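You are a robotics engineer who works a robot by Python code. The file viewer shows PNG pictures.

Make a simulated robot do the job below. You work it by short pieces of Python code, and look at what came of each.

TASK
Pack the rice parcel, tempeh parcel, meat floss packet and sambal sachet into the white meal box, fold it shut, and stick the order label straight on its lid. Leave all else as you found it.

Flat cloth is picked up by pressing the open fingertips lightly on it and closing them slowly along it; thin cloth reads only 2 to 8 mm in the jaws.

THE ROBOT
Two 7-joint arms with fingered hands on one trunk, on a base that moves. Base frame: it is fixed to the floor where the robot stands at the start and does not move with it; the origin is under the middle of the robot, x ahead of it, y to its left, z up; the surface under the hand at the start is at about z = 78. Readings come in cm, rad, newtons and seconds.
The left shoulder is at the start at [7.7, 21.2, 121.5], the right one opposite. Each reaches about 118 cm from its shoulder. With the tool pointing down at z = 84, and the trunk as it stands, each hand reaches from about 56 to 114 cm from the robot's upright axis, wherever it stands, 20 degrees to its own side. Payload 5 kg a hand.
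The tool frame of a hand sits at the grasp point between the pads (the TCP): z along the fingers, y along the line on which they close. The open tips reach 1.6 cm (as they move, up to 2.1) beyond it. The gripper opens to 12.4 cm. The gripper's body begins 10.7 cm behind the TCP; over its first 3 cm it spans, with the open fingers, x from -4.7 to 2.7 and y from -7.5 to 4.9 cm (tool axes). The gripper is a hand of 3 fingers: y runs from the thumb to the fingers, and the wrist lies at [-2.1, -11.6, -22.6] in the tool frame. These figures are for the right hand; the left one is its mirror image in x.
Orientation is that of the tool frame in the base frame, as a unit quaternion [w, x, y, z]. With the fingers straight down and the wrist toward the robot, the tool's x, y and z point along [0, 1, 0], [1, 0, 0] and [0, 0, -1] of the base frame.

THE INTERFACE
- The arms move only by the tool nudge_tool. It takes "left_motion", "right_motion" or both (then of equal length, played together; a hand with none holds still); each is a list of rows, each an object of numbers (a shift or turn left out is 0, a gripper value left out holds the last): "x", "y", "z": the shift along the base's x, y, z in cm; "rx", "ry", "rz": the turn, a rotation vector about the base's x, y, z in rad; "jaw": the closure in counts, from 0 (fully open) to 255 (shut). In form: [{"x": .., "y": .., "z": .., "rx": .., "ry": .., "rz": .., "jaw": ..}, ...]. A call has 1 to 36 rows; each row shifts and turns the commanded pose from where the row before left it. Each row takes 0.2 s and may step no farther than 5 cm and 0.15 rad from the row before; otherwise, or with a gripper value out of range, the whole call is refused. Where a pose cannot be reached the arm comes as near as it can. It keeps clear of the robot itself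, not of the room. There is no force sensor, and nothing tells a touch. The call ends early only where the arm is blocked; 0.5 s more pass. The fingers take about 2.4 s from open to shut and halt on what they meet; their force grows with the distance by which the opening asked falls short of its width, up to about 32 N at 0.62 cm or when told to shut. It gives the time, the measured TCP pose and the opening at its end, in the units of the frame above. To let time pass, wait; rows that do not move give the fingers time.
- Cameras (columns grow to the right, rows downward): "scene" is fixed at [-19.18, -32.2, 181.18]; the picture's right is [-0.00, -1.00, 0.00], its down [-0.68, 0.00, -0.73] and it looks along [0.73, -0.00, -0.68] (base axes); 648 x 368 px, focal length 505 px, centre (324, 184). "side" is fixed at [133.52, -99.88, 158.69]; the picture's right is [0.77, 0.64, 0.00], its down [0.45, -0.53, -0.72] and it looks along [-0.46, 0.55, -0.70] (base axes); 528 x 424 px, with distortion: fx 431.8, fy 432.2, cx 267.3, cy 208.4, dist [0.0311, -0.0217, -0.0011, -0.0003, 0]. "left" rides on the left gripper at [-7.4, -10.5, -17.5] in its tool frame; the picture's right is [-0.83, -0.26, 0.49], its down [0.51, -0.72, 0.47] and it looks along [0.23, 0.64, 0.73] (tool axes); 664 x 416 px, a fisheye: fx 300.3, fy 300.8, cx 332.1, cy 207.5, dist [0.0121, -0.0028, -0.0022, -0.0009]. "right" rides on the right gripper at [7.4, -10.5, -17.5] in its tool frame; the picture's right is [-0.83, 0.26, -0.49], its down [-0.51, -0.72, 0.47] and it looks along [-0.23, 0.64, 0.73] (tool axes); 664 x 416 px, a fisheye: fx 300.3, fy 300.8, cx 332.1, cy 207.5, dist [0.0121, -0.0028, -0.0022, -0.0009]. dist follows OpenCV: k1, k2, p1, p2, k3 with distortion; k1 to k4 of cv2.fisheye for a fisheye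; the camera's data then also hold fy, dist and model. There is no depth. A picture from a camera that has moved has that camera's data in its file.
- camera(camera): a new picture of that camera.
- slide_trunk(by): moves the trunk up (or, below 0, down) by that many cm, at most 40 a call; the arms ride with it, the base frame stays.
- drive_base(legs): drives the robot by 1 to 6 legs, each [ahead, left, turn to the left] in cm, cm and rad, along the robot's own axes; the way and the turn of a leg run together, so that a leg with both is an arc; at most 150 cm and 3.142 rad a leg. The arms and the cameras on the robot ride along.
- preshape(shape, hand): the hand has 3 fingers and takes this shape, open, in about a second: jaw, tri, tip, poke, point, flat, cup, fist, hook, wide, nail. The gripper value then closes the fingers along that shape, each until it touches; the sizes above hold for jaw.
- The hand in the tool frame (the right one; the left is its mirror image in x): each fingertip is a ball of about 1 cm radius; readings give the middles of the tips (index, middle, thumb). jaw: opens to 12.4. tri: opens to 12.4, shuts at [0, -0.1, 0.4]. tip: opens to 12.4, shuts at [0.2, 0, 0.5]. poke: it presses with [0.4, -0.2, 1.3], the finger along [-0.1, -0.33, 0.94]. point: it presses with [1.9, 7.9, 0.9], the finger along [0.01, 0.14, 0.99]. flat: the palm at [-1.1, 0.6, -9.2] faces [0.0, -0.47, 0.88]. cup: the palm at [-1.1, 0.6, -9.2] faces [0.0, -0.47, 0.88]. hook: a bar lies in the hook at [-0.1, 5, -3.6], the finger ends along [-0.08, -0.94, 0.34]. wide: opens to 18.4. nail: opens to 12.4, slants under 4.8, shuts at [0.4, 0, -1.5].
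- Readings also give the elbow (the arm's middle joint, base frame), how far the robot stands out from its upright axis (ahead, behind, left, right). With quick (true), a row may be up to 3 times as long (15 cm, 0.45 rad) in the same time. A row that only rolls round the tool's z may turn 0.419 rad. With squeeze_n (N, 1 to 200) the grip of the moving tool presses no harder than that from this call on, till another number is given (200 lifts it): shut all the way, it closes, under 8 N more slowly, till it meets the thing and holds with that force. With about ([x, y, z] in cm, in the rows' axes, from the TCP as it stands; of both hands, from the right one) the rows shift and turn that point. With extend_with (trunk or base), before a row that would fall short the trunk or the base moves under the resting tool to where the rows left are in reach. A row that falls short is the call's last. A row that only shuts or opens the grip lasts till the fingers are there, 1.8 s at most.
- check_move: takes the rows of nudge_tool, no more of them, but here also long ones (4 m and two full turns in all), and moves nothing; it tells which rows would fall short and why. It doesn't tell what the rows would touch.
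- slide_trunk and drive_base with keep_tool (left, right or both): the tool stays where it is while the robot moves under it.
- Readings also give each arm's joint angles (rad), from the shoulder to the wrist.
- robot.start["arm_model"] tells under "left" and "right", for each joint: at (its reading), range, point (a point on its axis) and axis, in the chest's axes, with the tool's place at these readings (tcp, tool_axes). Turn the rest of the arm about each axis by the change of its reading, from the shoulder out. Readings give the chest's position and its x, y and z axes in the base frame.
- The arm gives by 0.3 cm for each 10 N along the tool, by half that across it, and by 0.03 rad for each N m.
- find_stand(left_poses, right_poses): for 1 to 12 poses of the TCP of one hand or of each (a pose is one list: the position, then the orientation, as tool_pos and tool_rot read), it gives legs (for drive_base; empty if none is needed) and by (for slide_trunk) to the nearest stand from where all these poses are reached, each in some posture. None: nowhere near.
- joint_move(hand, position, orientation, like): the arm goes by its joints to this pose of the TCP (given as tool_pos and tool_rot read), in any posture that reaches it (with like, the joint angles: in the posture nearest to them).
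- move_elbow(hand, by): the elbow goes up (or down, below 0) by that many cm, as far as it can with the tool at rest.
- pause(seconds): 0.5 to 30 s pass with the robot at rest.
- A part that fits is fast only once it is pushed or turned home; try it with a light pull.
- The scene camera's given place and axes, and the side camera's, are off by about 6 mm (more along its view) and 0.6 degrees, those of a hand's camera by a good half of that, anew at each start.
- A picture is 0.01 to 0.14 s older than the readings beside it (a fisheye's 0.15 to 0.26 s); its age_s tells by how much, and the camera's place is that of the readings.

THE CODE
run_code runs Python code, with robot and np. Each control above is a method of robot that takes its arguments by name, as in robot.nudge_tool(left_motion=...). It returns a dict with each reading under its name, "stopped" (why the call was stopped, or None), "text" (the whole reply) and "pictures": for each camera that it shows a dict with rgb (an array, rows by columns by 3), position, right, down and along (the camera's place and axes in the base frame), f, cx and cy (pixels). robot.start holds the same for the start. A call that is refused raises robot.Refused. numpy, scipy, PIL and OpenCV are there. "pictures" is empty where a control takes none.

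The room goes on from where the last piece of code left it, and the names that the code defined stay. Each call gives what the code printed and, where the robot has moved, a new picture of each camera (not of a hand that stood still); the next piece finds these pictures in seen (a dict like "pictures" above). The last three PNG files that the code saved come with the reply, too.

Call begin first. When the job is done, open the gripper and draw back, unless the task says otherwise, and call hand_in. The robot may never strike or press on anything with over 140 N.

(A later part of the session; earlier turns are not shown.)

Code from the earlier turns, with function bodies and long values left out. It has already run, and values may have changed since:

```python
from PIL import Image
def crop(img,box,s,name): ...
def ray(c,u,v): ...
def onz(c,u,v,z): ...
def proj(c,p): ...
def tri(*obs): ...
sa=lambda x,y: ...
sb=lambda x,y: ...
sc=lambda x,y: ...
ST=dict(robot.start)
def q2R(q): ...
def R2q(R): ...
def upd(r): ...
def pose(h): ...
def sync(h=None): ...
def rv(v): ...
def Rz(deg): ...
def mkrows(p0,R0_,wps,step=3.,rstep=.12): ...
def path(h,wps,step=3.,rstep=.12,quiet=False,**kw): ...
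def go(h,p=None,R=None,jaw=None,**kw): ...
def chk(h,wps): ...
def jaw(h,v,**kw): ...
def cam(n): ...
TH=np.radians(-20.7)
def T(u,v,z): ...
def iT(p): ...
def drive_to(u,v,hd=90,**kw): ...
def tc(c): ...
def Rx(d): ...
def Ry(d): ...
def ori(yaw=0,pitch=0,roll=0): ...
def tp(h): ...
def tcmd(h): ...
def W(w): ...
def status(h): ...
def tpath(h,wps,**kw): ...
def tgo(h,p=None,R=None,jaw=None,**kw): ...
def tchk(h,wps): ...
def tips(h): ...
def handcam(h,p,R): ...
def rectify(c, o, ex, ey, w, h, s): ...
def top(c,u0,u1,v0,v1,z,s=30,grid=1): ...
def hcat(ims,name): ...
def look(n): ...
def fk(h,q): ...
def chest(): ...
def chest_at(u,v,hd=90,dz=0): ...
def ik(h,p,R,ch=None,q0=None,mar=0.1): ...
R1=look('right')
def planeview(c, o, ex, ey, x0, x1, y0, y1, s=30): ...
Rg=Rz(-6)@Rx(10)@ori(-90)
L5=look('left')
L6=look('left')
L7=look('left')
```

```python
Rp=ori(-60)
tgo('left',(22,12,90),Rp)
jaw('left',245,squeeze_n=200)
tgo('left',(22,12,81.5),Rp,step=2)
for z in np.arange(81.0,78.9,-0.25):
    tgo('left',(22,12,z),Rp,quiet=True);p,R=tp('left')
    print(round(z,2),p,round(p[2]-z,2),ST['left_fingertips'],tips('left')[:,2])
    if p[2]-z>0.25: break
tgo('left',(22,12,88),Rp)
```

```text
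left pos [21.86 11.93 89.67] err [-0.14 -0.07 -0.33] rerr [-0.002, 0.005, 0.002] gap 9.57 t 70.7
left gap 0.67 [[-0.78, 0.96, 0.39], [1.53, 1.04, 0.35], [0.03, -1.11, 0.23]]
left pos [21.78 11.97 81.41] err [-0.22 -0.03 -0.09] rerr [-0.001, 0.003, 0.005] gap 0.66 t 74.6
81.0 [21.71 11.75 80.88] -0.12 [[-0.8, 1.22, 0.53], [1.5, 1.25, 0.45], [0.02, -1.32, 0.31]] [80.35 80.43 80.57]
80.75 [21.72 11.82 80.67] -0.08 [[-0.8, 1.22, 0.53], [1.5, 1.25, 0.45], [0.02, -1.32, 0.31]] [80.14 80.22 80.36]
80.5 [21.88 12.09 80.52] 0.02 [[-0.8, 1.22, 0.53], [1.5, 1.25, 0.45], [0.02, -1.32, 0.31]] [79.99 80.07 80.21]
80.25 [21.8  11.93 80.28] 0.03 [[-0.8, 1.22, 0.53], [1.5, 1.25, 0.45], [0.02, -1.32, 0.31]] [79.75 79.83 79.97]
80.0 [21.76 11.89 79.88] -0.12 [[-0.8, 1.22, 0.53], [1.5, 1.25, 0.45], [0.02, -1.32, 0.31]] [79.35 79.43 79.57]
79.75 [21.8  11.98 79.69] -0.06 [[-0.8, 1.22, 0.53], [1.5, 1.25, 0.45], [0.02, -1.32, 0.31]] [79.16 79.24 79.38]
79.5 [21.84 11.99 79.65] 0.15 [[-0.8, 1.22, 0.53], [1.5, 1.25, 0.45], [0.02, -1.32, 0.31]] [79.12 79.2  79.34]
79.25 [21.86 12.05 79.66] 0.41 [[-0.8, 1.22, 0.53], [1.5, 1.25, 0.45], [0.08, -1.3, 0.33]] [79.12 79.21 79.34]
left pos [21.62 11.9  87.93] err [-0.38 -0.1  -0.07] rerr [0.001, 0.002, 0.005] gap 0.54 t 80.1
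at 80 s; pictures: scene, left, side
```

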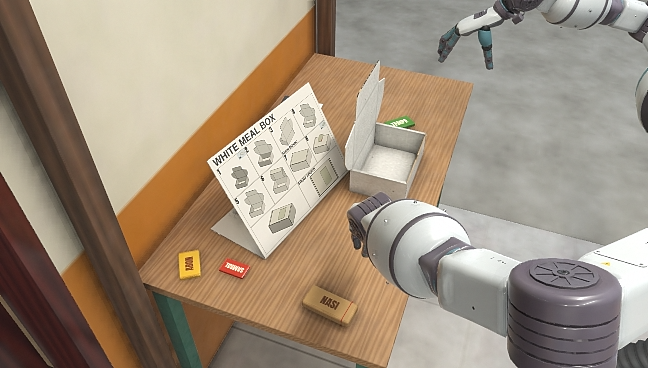

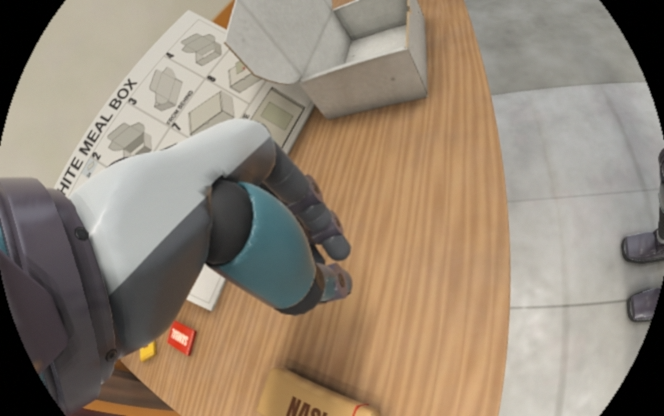

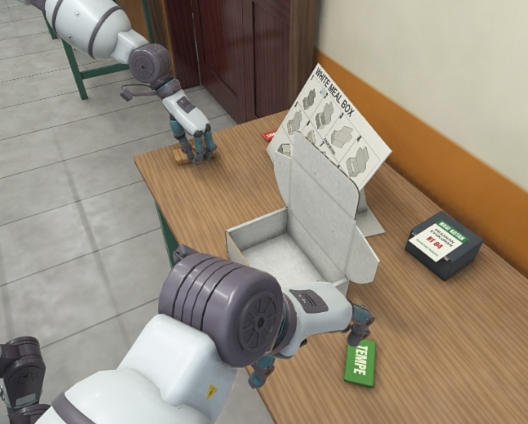

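```python
jaw('left',100)
Rg=ori(-98)
tpath('left',[((8.7,15.6,90),Rg),((8.7,15.6,84),Rg)])
tgo('left',(8.8,15.6,80.4),Rg,step=1.2)
print(tips('left'))
ims=[]
for j in (120,135,147):
    jaw('left',j,squeeze_n=12);upd(robot.pause(seconds=0.5));print(tips('left').tolist(),ST['left_finger_gap'])
    ims.append(Image.fromarray(cam('left')['rgb']).crop((240,120,520,380)).resize((448,416)))
hcat(ims,'a.png')
```

```text
left gap 7.26 [[-0.87, 4.69, 0.47], [1.51, 4.69, 0.5], [0.13, -4.94, 0.38]]
left pos [ 8.55 15.44 83.74] err [-0.15 -0.16 -0.26] rerr [-0.001, -0.002, 0.002] gap 7.27 t 83.7
left pos [ 8.65 15.34 80.3 ] err [-0.15 -0.26 -0.1 ] rerr [-0.001, -0.002, 0.002] gap 7.27 t 84.9
[[13.21 13.91 79.74]
 [13.5  16.19 79.81]
 [ 3.78 16.07 79.91]]
left gap 6.45 [[-0.8, 4.11, 0.54], [1.47, 4.26, 0.5], [-0.05, -4.25, 0.36]]
[[12.637633251242725, 13.999577208101314, 79.92078088541984], [13.073099758670834, 16.20075240892084, 79.84269979804601], [4.419406099648592, 15.89179476252955, 79.84828804774148]] 6.53
left gap 5.81 [[-0.73, 4.0, 0.44], [1.52, 3.9, 0.54], [0.0, -4.07, 0.35]]
[[12.536628608128172, 14.054708523423702, 79.91045266272485], [12.745683136867092, 16.29726369055878, 79.81174842588808], [4.725049859482638, 15.971387339209503, 80.02911087283894]] 5.88
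left gap 5.33 [[-0.96, 3.61, 0.47], [1.48, 3.7, 0.47], [0.0, -3.7, 0.3]]
[[12.151859524461333, 13.949796564593369, 79.70221893792682], [12.460302659599254, 16.32983632815427, 79.78632337452359], [4.842271063466338, 15.918118497592328, 79.84618177675718]] 5.33
at 89 s; pictures: scene, left, side, a.png
```

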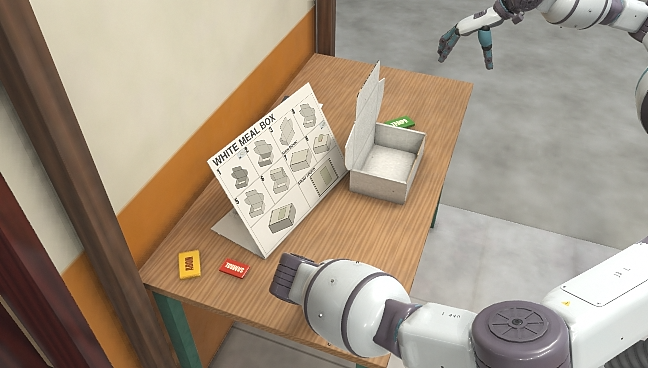

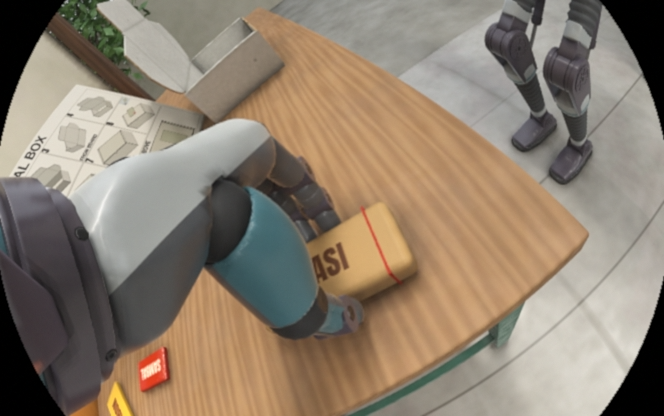

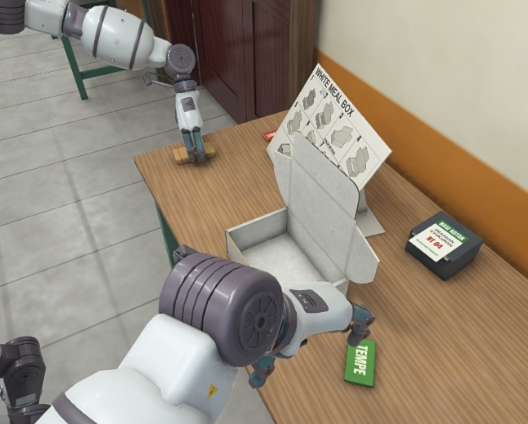

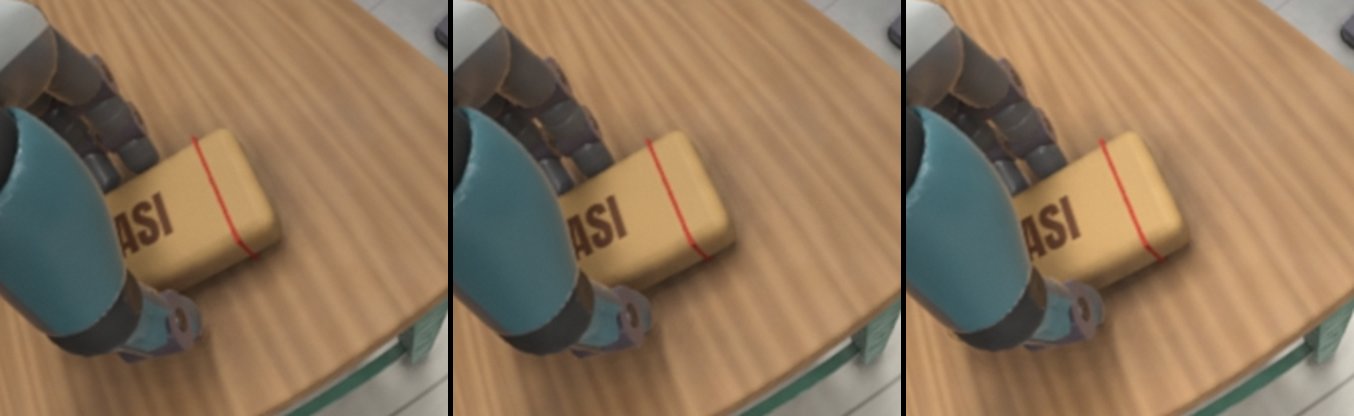

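```python
ims=[]
def snap(h,box=None,size=(448,416)):
    box=box or ((240,120,520,380) if h=='left' else (144,120,424,380))
    return Image.fromarray(cam(h)['rgb']).crop(box).resize(size)
jaw('left',156,squeeze_n=12);ims.append(snap('left'))
upd(robot.pause(seconds=1));print(ST['left_fingertips'],ST['left_finger_gap']);ims.append(snap('left'))
tgo('left',(8.8,15.6,82.4),Rg,step=1);print(ST['left_fingertips']);ims.append(snap('left'))
hcat(ims,'a.png')
```

```text
left gap 5.25 [[-0.9, 3.69, 0.5], [1.48, 3.7, 0.47], [0.01, -3.7, 0.28]]
[[-0.9, 3.69, 0.5], [1.48, 3.7, 0.47], [0.01, -3.7, 0.28]] 5.22
left pos [ 8.43 15.45 82.32] err [-0.37 -0.15 -0.08] rerr [0.002, -0.001, 0.002] gap 5.24 t 91.9
[[-0.9, 3.69, 0.5], [1.48, 3.7, 0.47], [0.01, -3.7, 0.28]]
at 92 s; pictures: scene, left, side, a.png
```

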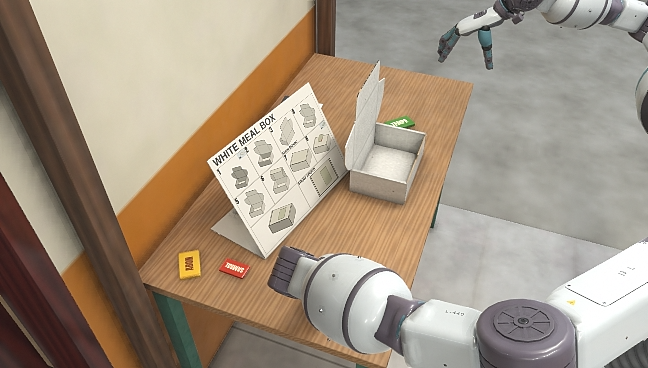

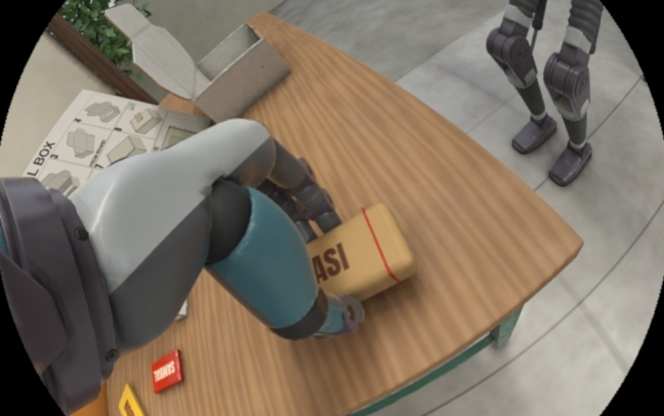

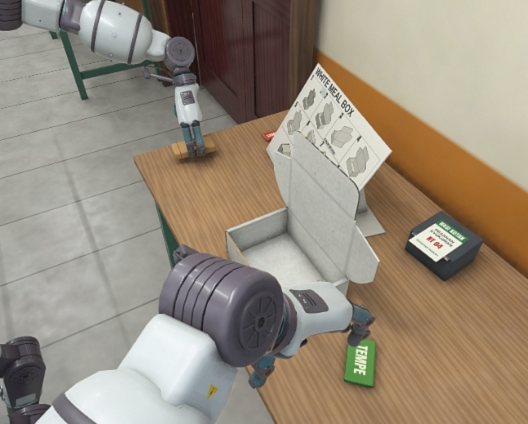

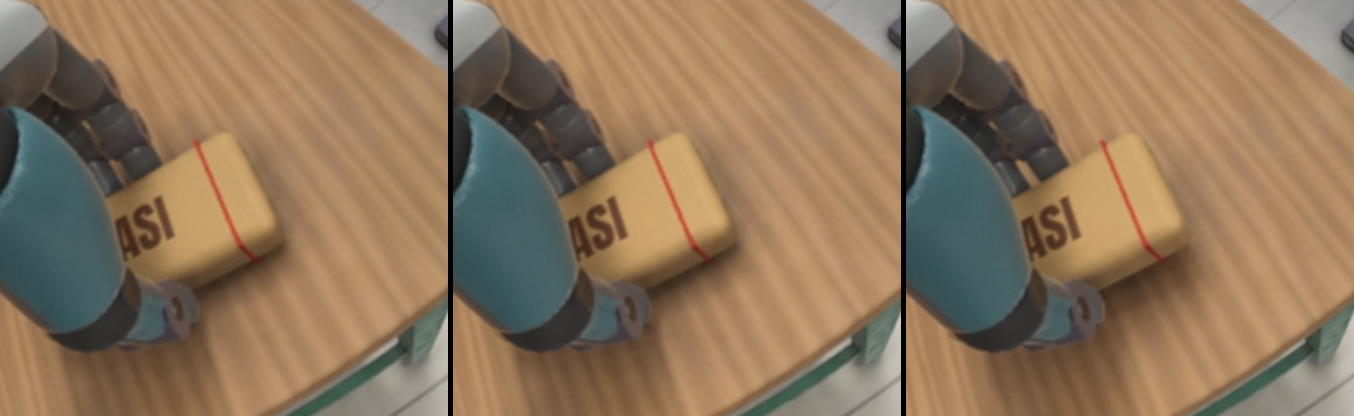

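```python
tpath('left',[((8.8,15.6,90),Rg),((8.8,10,96),ori(-90))],step=2,rstep=.06)
drive_to(88,-54)
status('left');print(ST['left_joint angles'])
L8=look('left')
hcat([top(L8,44,80,4,30,86.5,25)],'a.png')
```

```text
left pos [ 8.67  9.78 95.88] err [-0.13 -0.22 -0.12] rerr [-0.002, 0.004, 0.001] gap 5.24 t 94.2
robot at [ 87.66 -54.17   0.  ] 89.3976396361857
left pos [54.43 13.13 95.98] err [0. 0. 0.] rerr [0.0, 0.0, 0.0] gap 5.24 t 98.5
[-0.721, 2.002, 1.061, 1.698, 2.316, -1.1, -1.274]
at 99 s; pictures: scene, right, left, side, a.png
```

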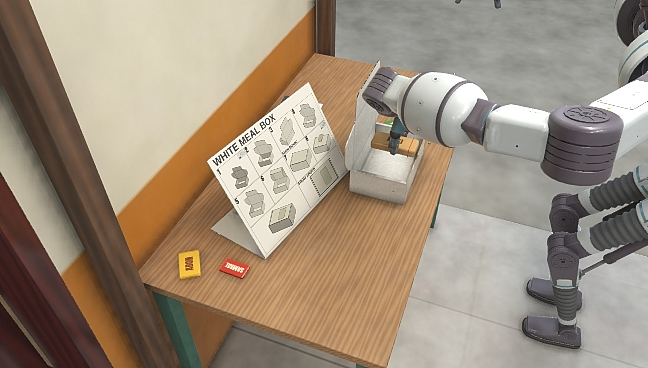

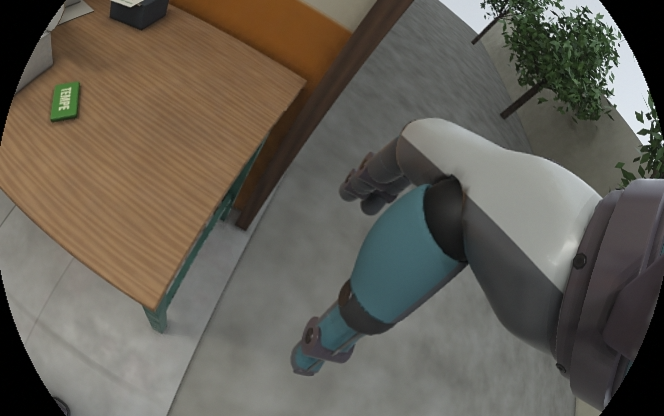

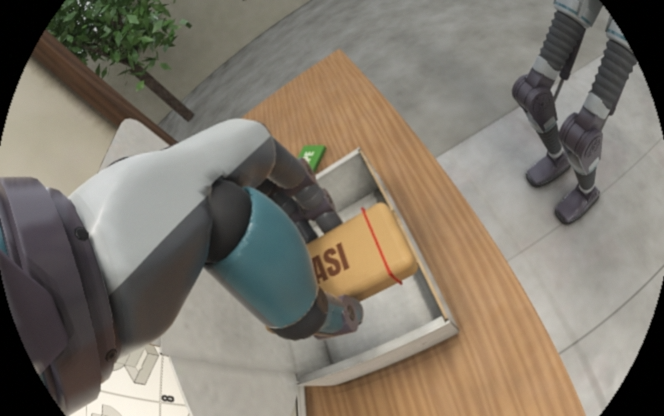

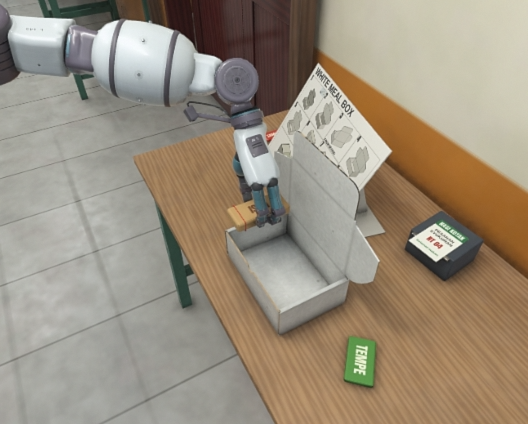

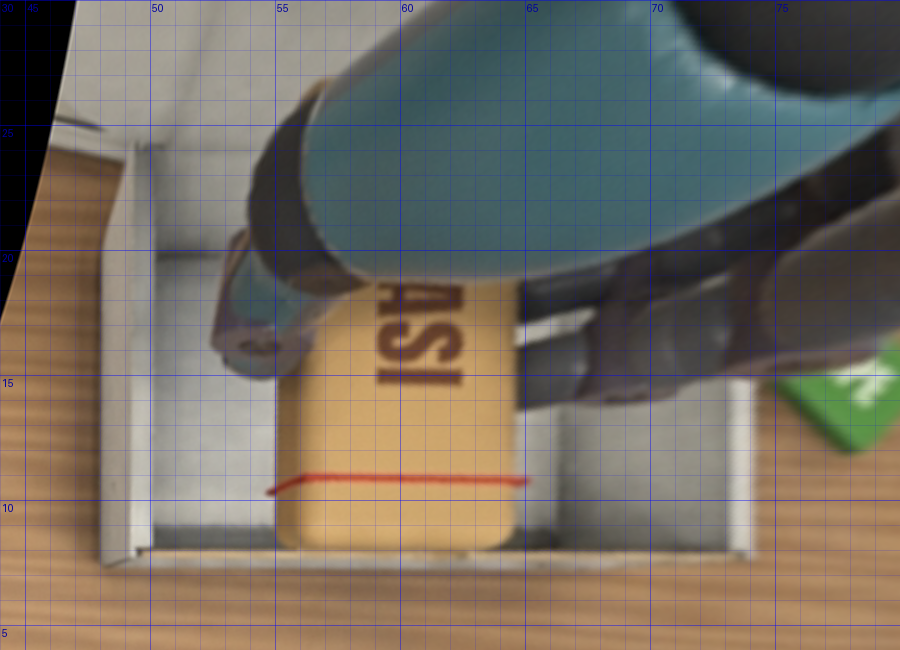

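```python
Rp=Rx(9)@ori(-90)
tpath('left',[((57.9,16.6,94),Rp),((57.9,17.0,85),Rp)],step=1.5,rstep=.05)
L9=look('left')
hcat([top(L9,44,80,4,30,86.5,25)],'a.png')
```

```text
left pos [57.95 16.98 84.68] err [ 0.05 -0.02 -0.32] rerr [0.0, -0.002, 0.0] gap 5.23 t 101.2
at 101 s; pictures: scene, left, side, a.png
```

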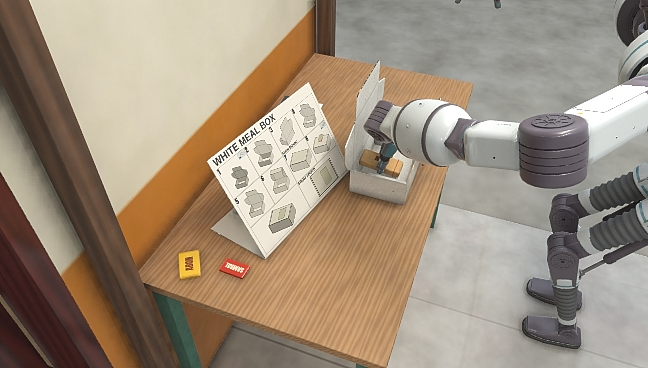

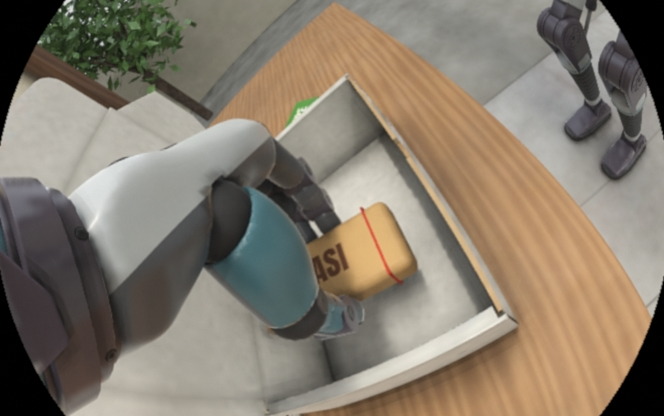

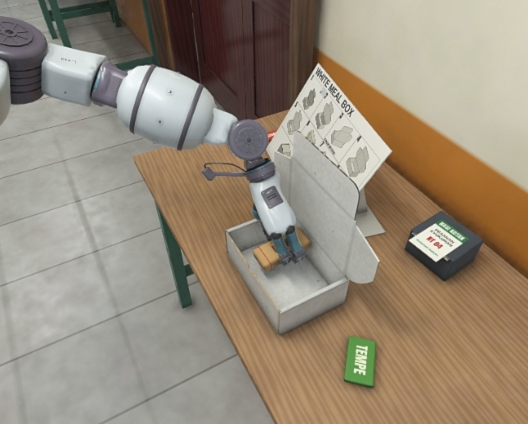

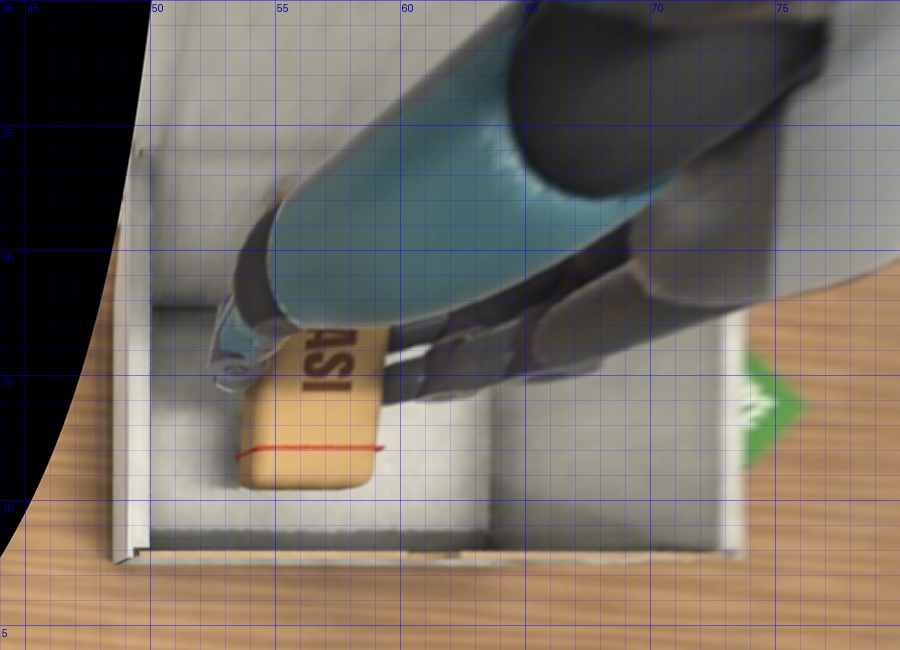

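```python
Rp=Rx(6)@ori(-90)
tpath('left',[((57.6,17.2,82.2),Rp),((57.6,17.2,81.1),Rp)],step=1,rstep=.03)
jaw('left',128)
tpath('left',[((57.8,17.0,85),Rp),((57.8,14,96),Rx(9)@ori(-90))],step=1.5,rstep=.03)
L10=look('left')
hcat([top(L10,46,77,4,28,81.4,25)],'a.png')
```

```text
left pos [57.7  17.31 80.89] err [ 0.1   0.11 -0.21] rerr [0.002, -0.001, -0.0] gap 5.23 t 102.5
left gap 6.09 [[-0.81, 4.01, 0.48], [1.69, 4.07, 0.51], [0.01, -4.2, 0.37]]
left pos [57.89 14.3  95.97] err [ 0.09  0.3  -0.03] rerr [0.002, 0.002, 0.003] gap 6.15 t 106.4
at 106 s; pictures: scene, left, side, a.png
```

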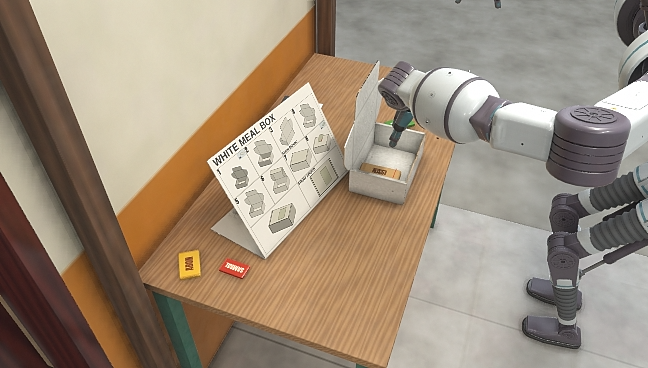

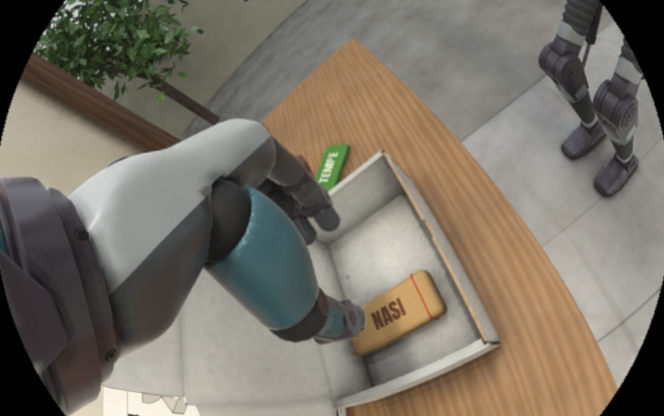

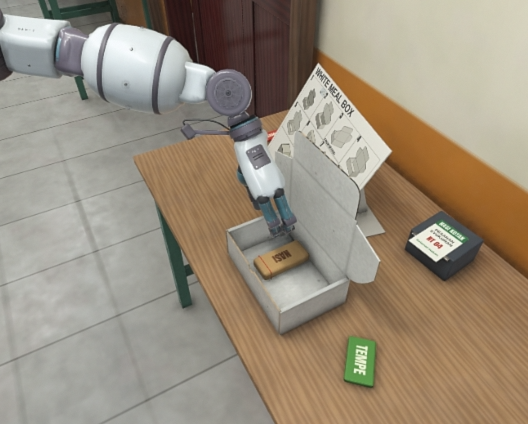

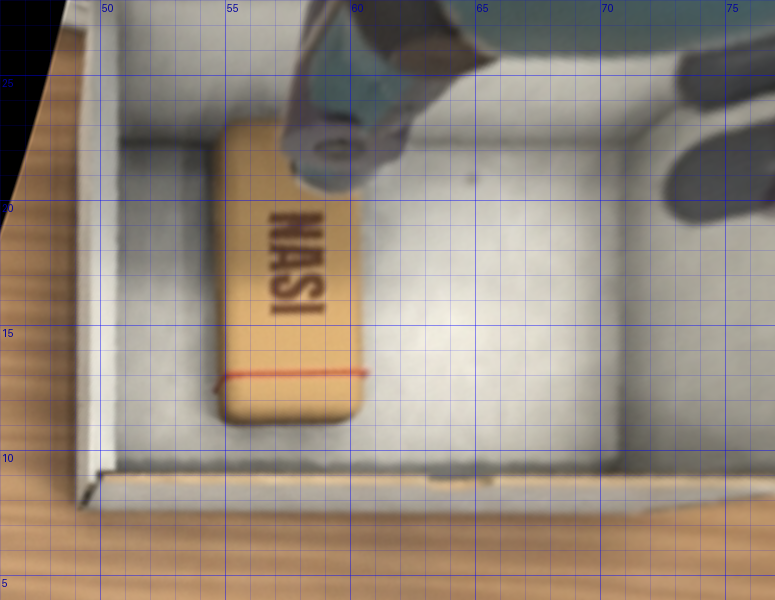

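```python
jaw('left',240)
Rp=Rx(9)@ori(-90)
tpath('left',[((65,16.9,92),Rp),((65,17.2,80.7),Rp)],step=2)
tgo('left',(61.4,17.2,80.7),Rp,step=0.7)
tgo('left',(63.5,17.2,81.2),Rp,step=1)
tgo('left',(63.5,14,96),Rp,step=2)
L11=look('left')
hcat([top(L11,46,77,4,28,81.4,25)],'a.png')
```

```text
left gap 0.97 [[-0.83, 0.9, 0.45], [1.64, 1.13, 0.4], [-0.06, -1.19, 0.19]]
left pos [64.9  17.29 80.63] err [-0.1   0.09 -0.07] rerr [-0.0, 0.001, 0.003] gap 0.76 t 110.8
left pos [61.42 17.28 80.63] err [ 0.02  0.08 -0.07] rerr [0.002, 0.002, 0.003] gap 0.61 t 112.3
left pos [63.61 17.33 81.09] err [ 0.11  0.13 -0.11] rerr [0.002, 0.002, 0.003] gap 0.76 t 113.4
left pos [63.59 14.02 96.  ] err [0.09 0.02 0.  ] rerr [0.006, -0.001, 0.003] gap 0.76 t 115.4
at 115 s; pictures: scene, left, side, a.png
```

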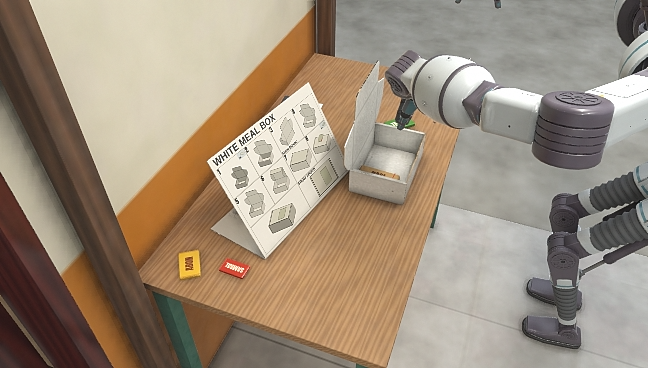

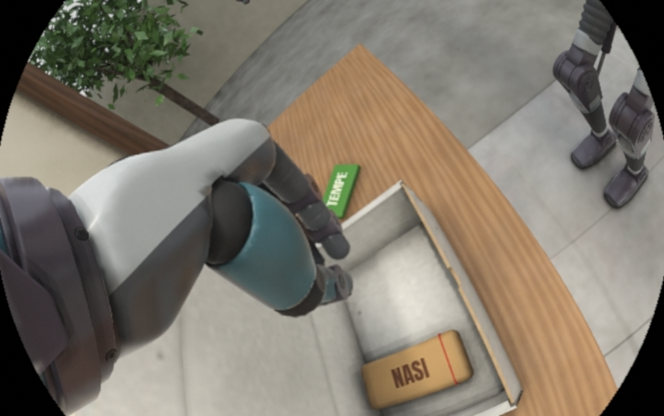

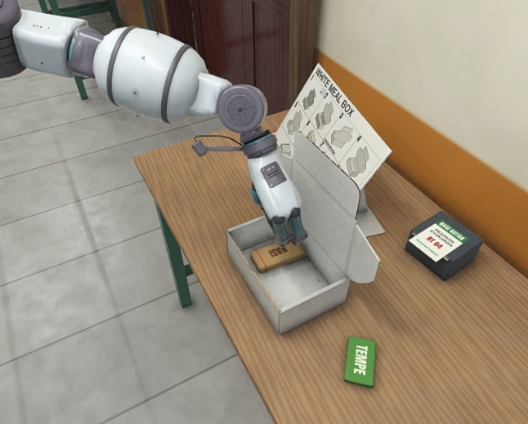

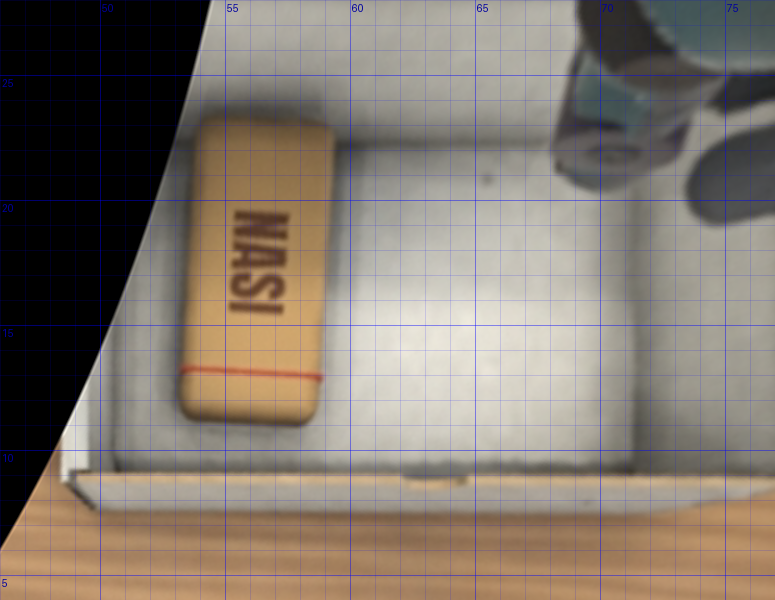

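```python
Rg=ori(-43)
r=tchk('left',[((70,10,98),ori(-70)),((86.3,12,95),Rg),((86.3,19.4,88),Rg),((86.3,19.4,79.9),Rg)])
if 'every row' in r['text']:
    tpath('left',[((70,10,98),ori(-70),100),((86.3,12,95),Rg),((86.3,19.4,86),Rg)])
    print(ST['left_joint angles'],iT(ST['left_elbow']))
    L12=look('left')
    hcat([top(c,78,96,10,30,79.5,30) for c in (L12,R1)],'a.png');print(tips('left'))
```

```text
left every row is in reach
left pos [86.32 19.51 85.81] err [ 0.02  0.11 -0.19] rerr [-0.002, 0.002, 0.002] gap 7.19 t 119.2
[-0.843, 2.522, 1.012, 1.854, 1.141, -0.565, 0.773] [ 41.45  -5.67 127.63]
[[90.08 22.4  85.26]
 [88.41 24.09 85.35]
 [82.99 15.98 85.46]]
at 119 s; pictures: scene, left, side, a.png
```

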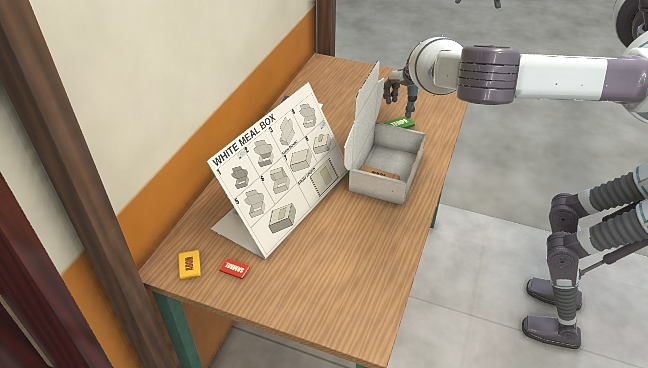

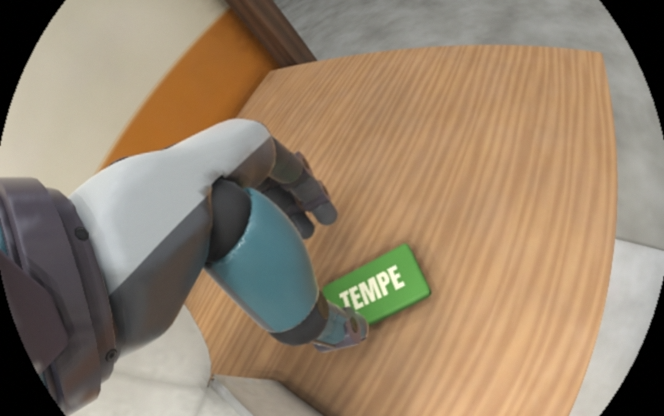

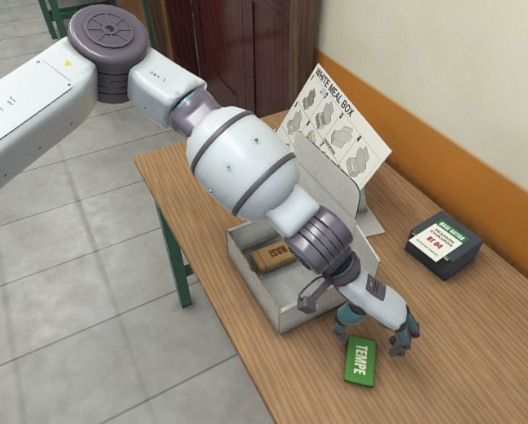

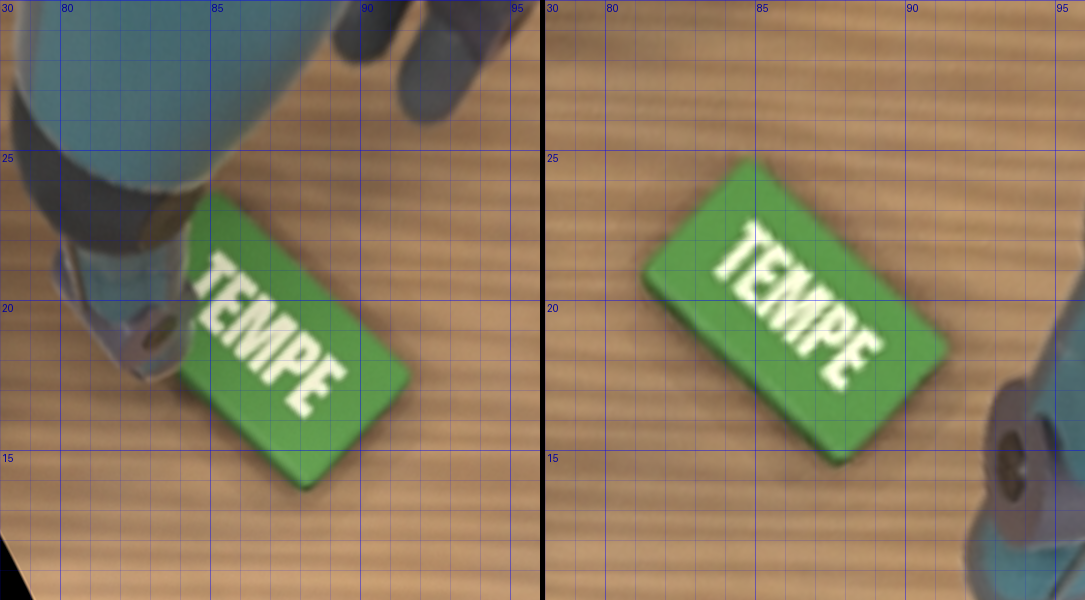

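```python
def settle(h,p,R=None,tol=0.08,n=3,zonly=False):
    p=np.array(p,float)
    for i in range(n):
        e=p-tp(h)[0]
        if zonly: e[:2]=0
        if np.abs(e).max()<tol: break
        tgo(h,tcmd(h)[0]+np.clip(e,-.5,.5)*0.8,R,quiet=True)
    print(h,'settled',tp(h)[0],'cmd',tcmd(h)[0])
def cnt(g): return int(round(np.clip(255*(1-g/12.4),0,255)))
Rg=ori(-43,1)
jaw('left',cnt(6.8))
tgo('left',(86.5,19.0,80.6),Rg,step=1.5)
tgo('left',(86.5,19.0,80.0),Rg,step=1.5)
settle('left',(86.5,19.1,79.82))
print(tips('left'))
ims=[snap('left')]
for g in (5.8,5.1,4.6):
    jaw('left',cnt(g),squeeze_n=10);upd(robot.pause(seconds=0.5));print(tips('left').round(2).tolist(),ST['left_finger_gap'])
ims.append(snap('left'))
hcat(ims,'a.png')
```

```text
left gap 6.8 [[-0.81, 4.36, 0.42], [1.62, 4.39, 0.47], [0.06, -4.5, 0.45]]
left pos [86.53 19.17 80.71] err [0.03 0.17 0.11] rerr [-0.006, 0.004, 0.003] gap 6.8 t 121.8
left pos [86.44 19.23 80.02] err [-0.06  0.23  0.02] rerr [-0.006, 0.004, 0.003] gap 6.8 t 122.3
left settled [86.5  18.84 79.87] cmd [86.49 18.8  79.94]
[[90.06 21.49 79.49]
 [88.3  23.17 79.44]
 [83.41 15.59 79.38]]
left gap 5.71 [[-0.81, 3.89, 0.51], [1.47, 3.82, 0.51], [0.08, -4.06, 0.39]]
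[[89.74, 21.15, 79.4], [88.09, 22.69, 79.4], [83.69, 15.92, 79.44]] 5.78
left gap 5.07 [[-0.76, 3.57, 0.5], [1.53, 3.64, 0.55], [0.0, -3.51, 0.33]]
[[89.5, 20.96, 79.43], [87.71, 22.42, 79.47], [83.98, 16.17, 79.49]] 5.03
left gap 5.01 [[-0.85, 3.41, 0.55], [1.57, 3.49, 0.52], [-0.07, -3.63, 0.39]]
[[89.45, 20.77, 79.37], [87.73, 22.47, 79.4], [84.09, 16.14, 79.46]] 4.98
at 128 s; pictures: scene, left, side, a.png
```

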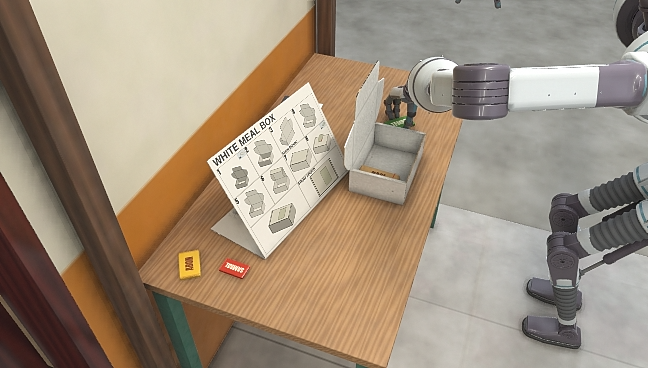

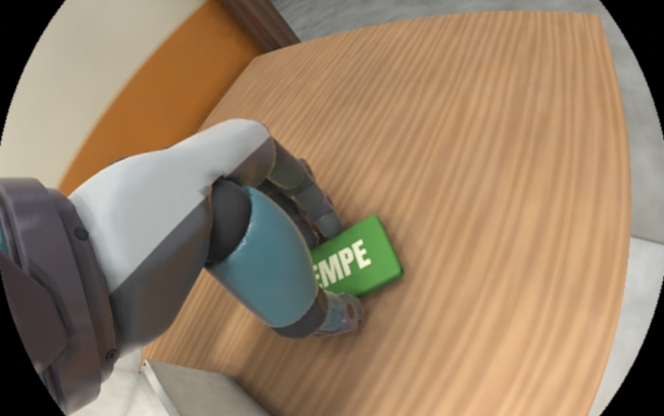

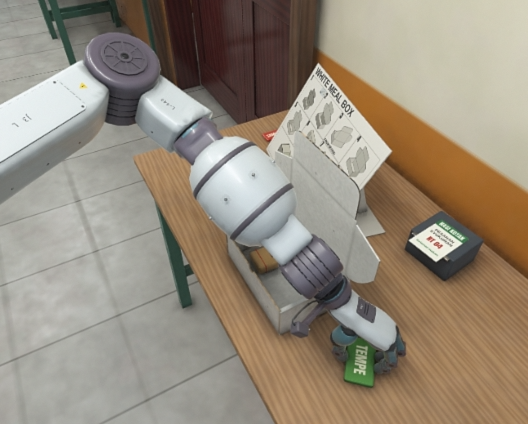

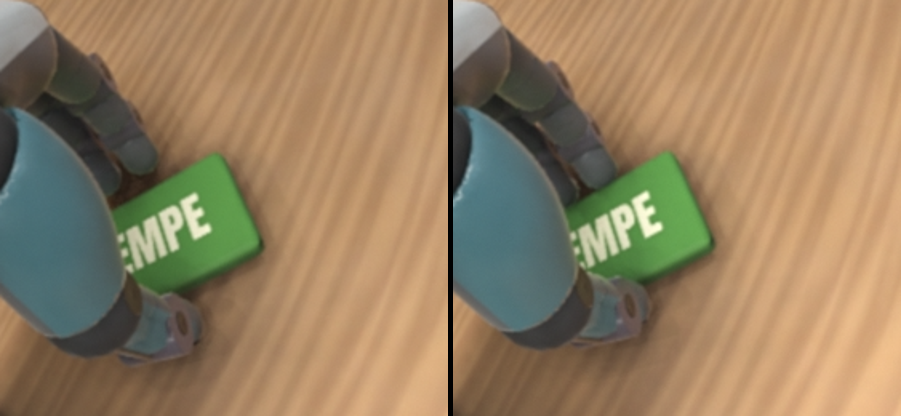

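```python
tgo('left',tcmd('left')[0]+[0,0,2.4],step=0.8);print(ST['left_fingertips'])
hcat([snap('left')],'a.png')
```

```text
left pos [86.57 18.85 82.15] err [ 0.08  0.04 -0.19] rerr [-0.002, 0.004, -0.001] gap 4.98 t 129.0
[[-0.85, 3.41, 0.55], [1.57, 3.49, 0.52], [-0.07, -3.63, 0.39]]
at 129 s; pictures: scene, left, side, a.png
```

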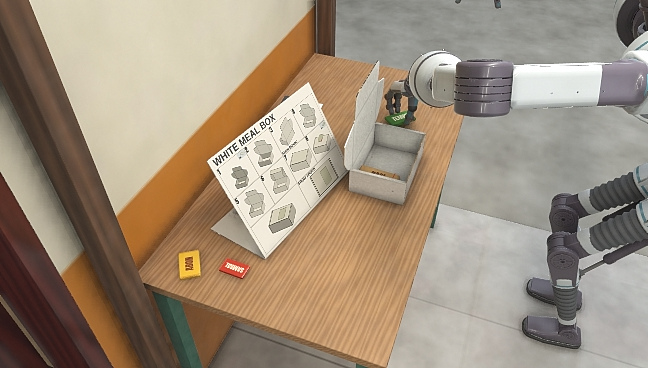

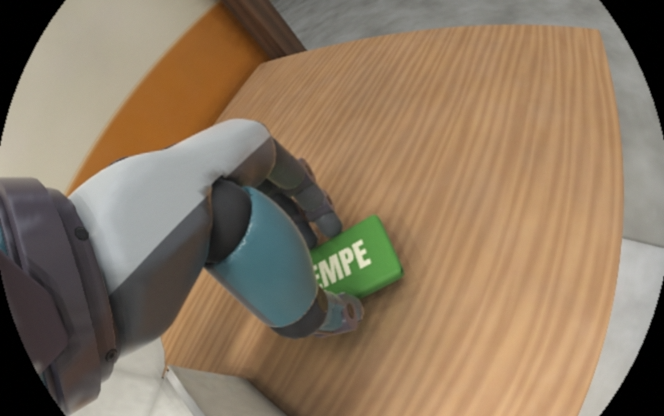

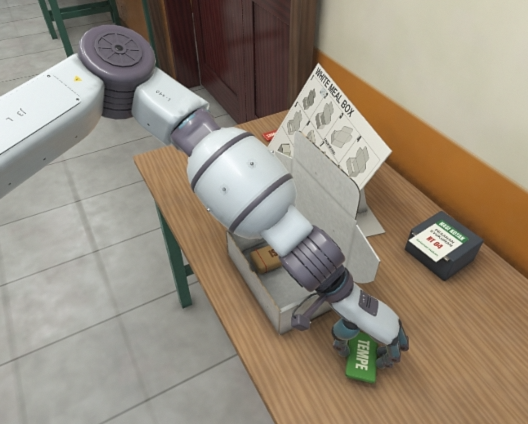

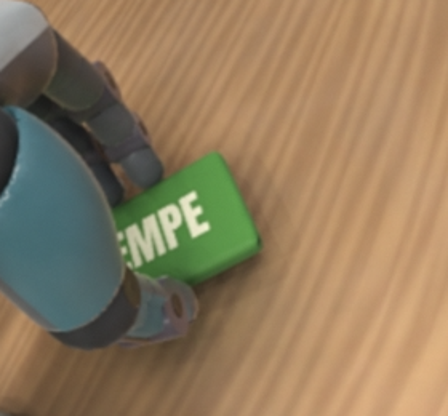

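```python
Rp=Rx(8)@ori(-90,1)
tpath('left',[((86.5,17,92),Rg),((78,13,94),ori(-65)),((64.9,15,93),Rp),((64.9,17.0,89),Rp),((64.9,17.2,83),Rp)],step=2,rstep=.06)
L13=look('left')
hcat([top(L13,46,77,4,28,81.4,25)],'a.png')
```

```text
left pos [64.94 17.12 83.01] err [ 0.04 -0.08  0.01] rerr [0.003, -0.001, 0.003] gap 4.92 t 134.9
at 135 s; pictures: scene, left, side, a.png
```

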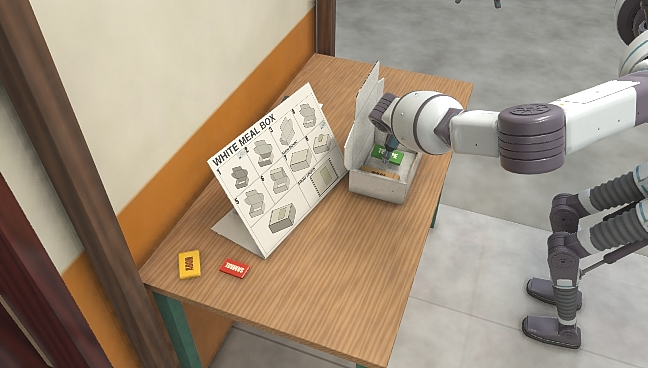

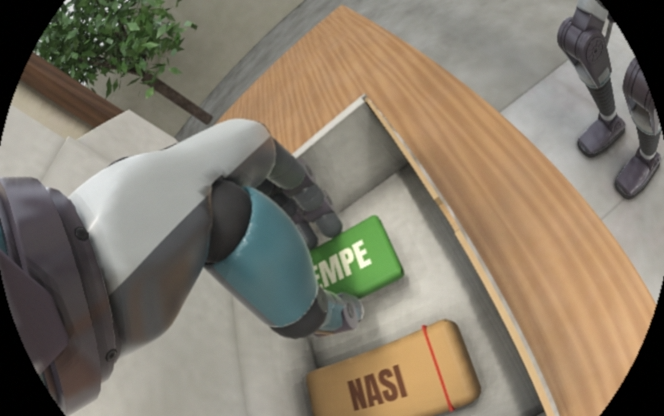

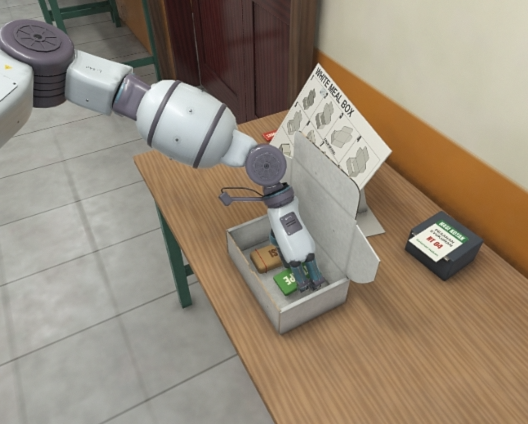

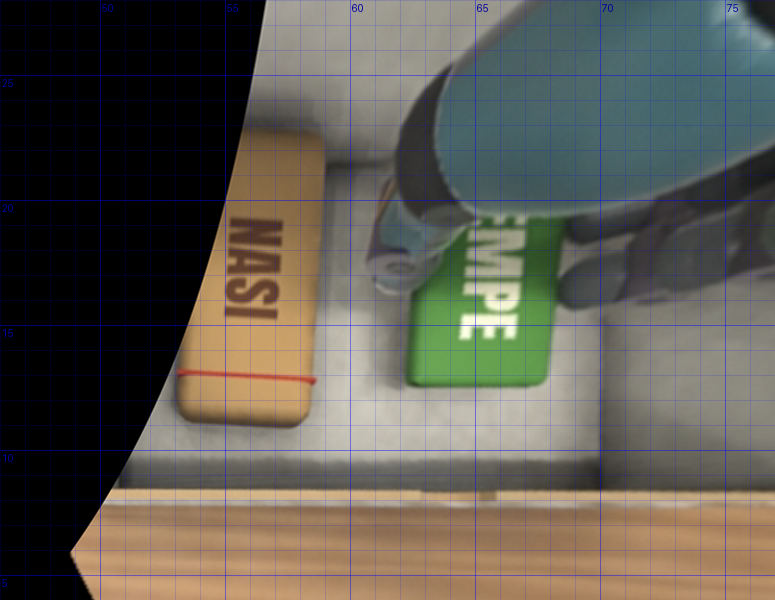

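```python
Rp=Rx(6)@ori(-90,1)
tgo('left',(64.7,17.4,80.6),Rp,step=0.8)
jaw('left',cnt(5.8))
tpath('left',[((64.7,17.2,85),Rp),((62,12,97),Rx(9)@ori(-90))],step=1.5,rstep=.03)
L14=look('left')
hcat([top(L14,46,77,4,28,80,25)],'a.png')
```

```text
left pos [64.8  17.45 80.44] err [ 0.1   0.05 -0.16] rerr [-0.0, -0.004, 0.003] gap 4.89 t 135.9
left gap 5.73 [[-0.75, 3.91, 0.44], [1.61, 3.86, 0.48], [0.0, -4.02, 0.31]]
left pos [62.2  12.13 97.07] err [0.2  0.13 0.07] rerr [0.006, 0.004, 0.001] gap 5.74 t 140.0
at 140 s; pictures: scene, left, side, a.png
```

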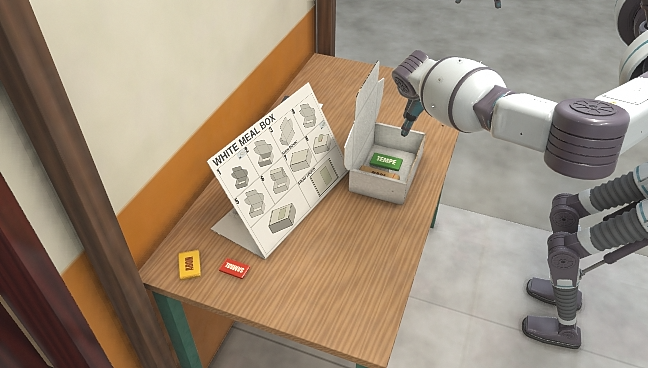

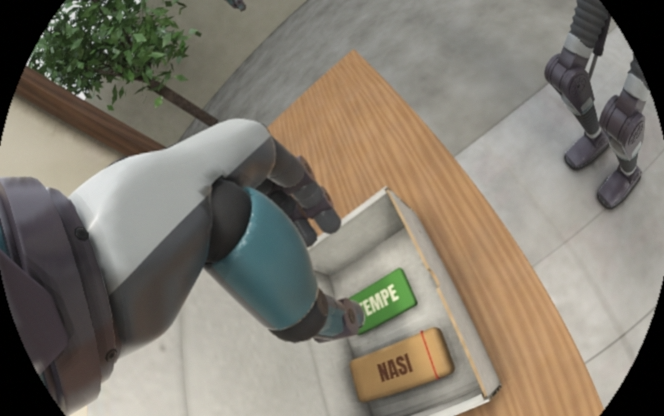

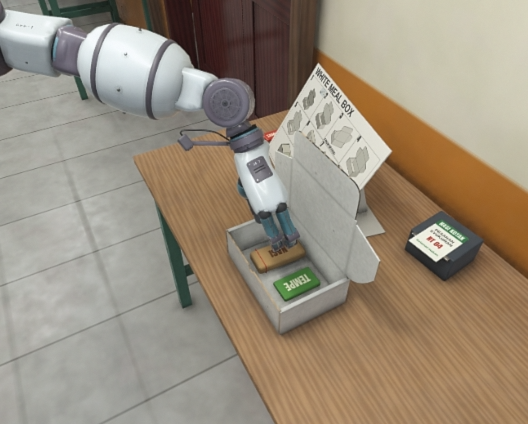

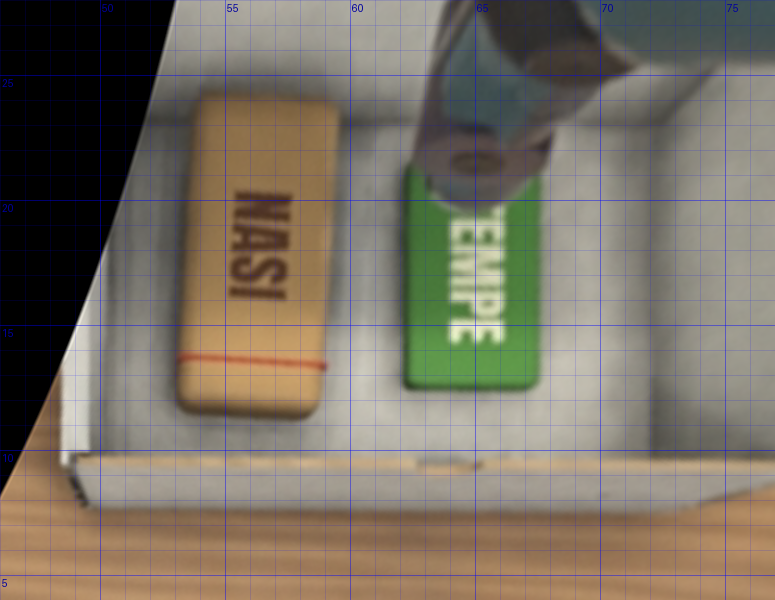

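```python
def base(): 
    bx,by,bh=ST['robot x, y, heading'];return iT([bx,by,0]),np.degrees(bh-TH)
b,_=base()
w=[(b+[58,46,106],ori(-30,0))]
r=tchk('right',w)
if 'every row' in r['text']: tpath('right',w)
tgo('left',(55,8,98),ori(-57))
drive_to(38,-52)
for v in (-52,-45,-38):
    print(v,ik('left',(8.2,53.6,79.8),ori(-57),chest_at(38,v)))
```

```text
right every row is in reach
right pos [145.33  -8.11 106.14] err [-0.31  0.07  0.14] rerr [0.008, 0.003, -0.002] gap 12.42 t 141.5
left pos [55.12  8.13 97.95] err [ 0.12  0.13 -0.05] rerr [0.005, -0.004, 0.001] gap 5.74 t 143.0
robot at [ 36.61 -52.45   0.  ] 89.91330165180344
-52 (array([-1.05,  2.47,  1.06,  1.01,  2.52, -0.45, -1.16]), 9.480373770402496, array([-10.65,  -4.96, 119.92]))
-45 (array([-1.05,  2.47,  1.06,  1.02,  2.5 , -0.58, -1.13]), 4.639879250945931, array([-10.66,   2.04, 119.89]))
-38 (array([-1.05,  2.47,  1.05,  1.03,  2.5 , -0.72, -1.11]), 0.10028083811805023, array([-10.67,   9.03, 119.86]))
at 148 s; pictures: scene, right, left, side
```

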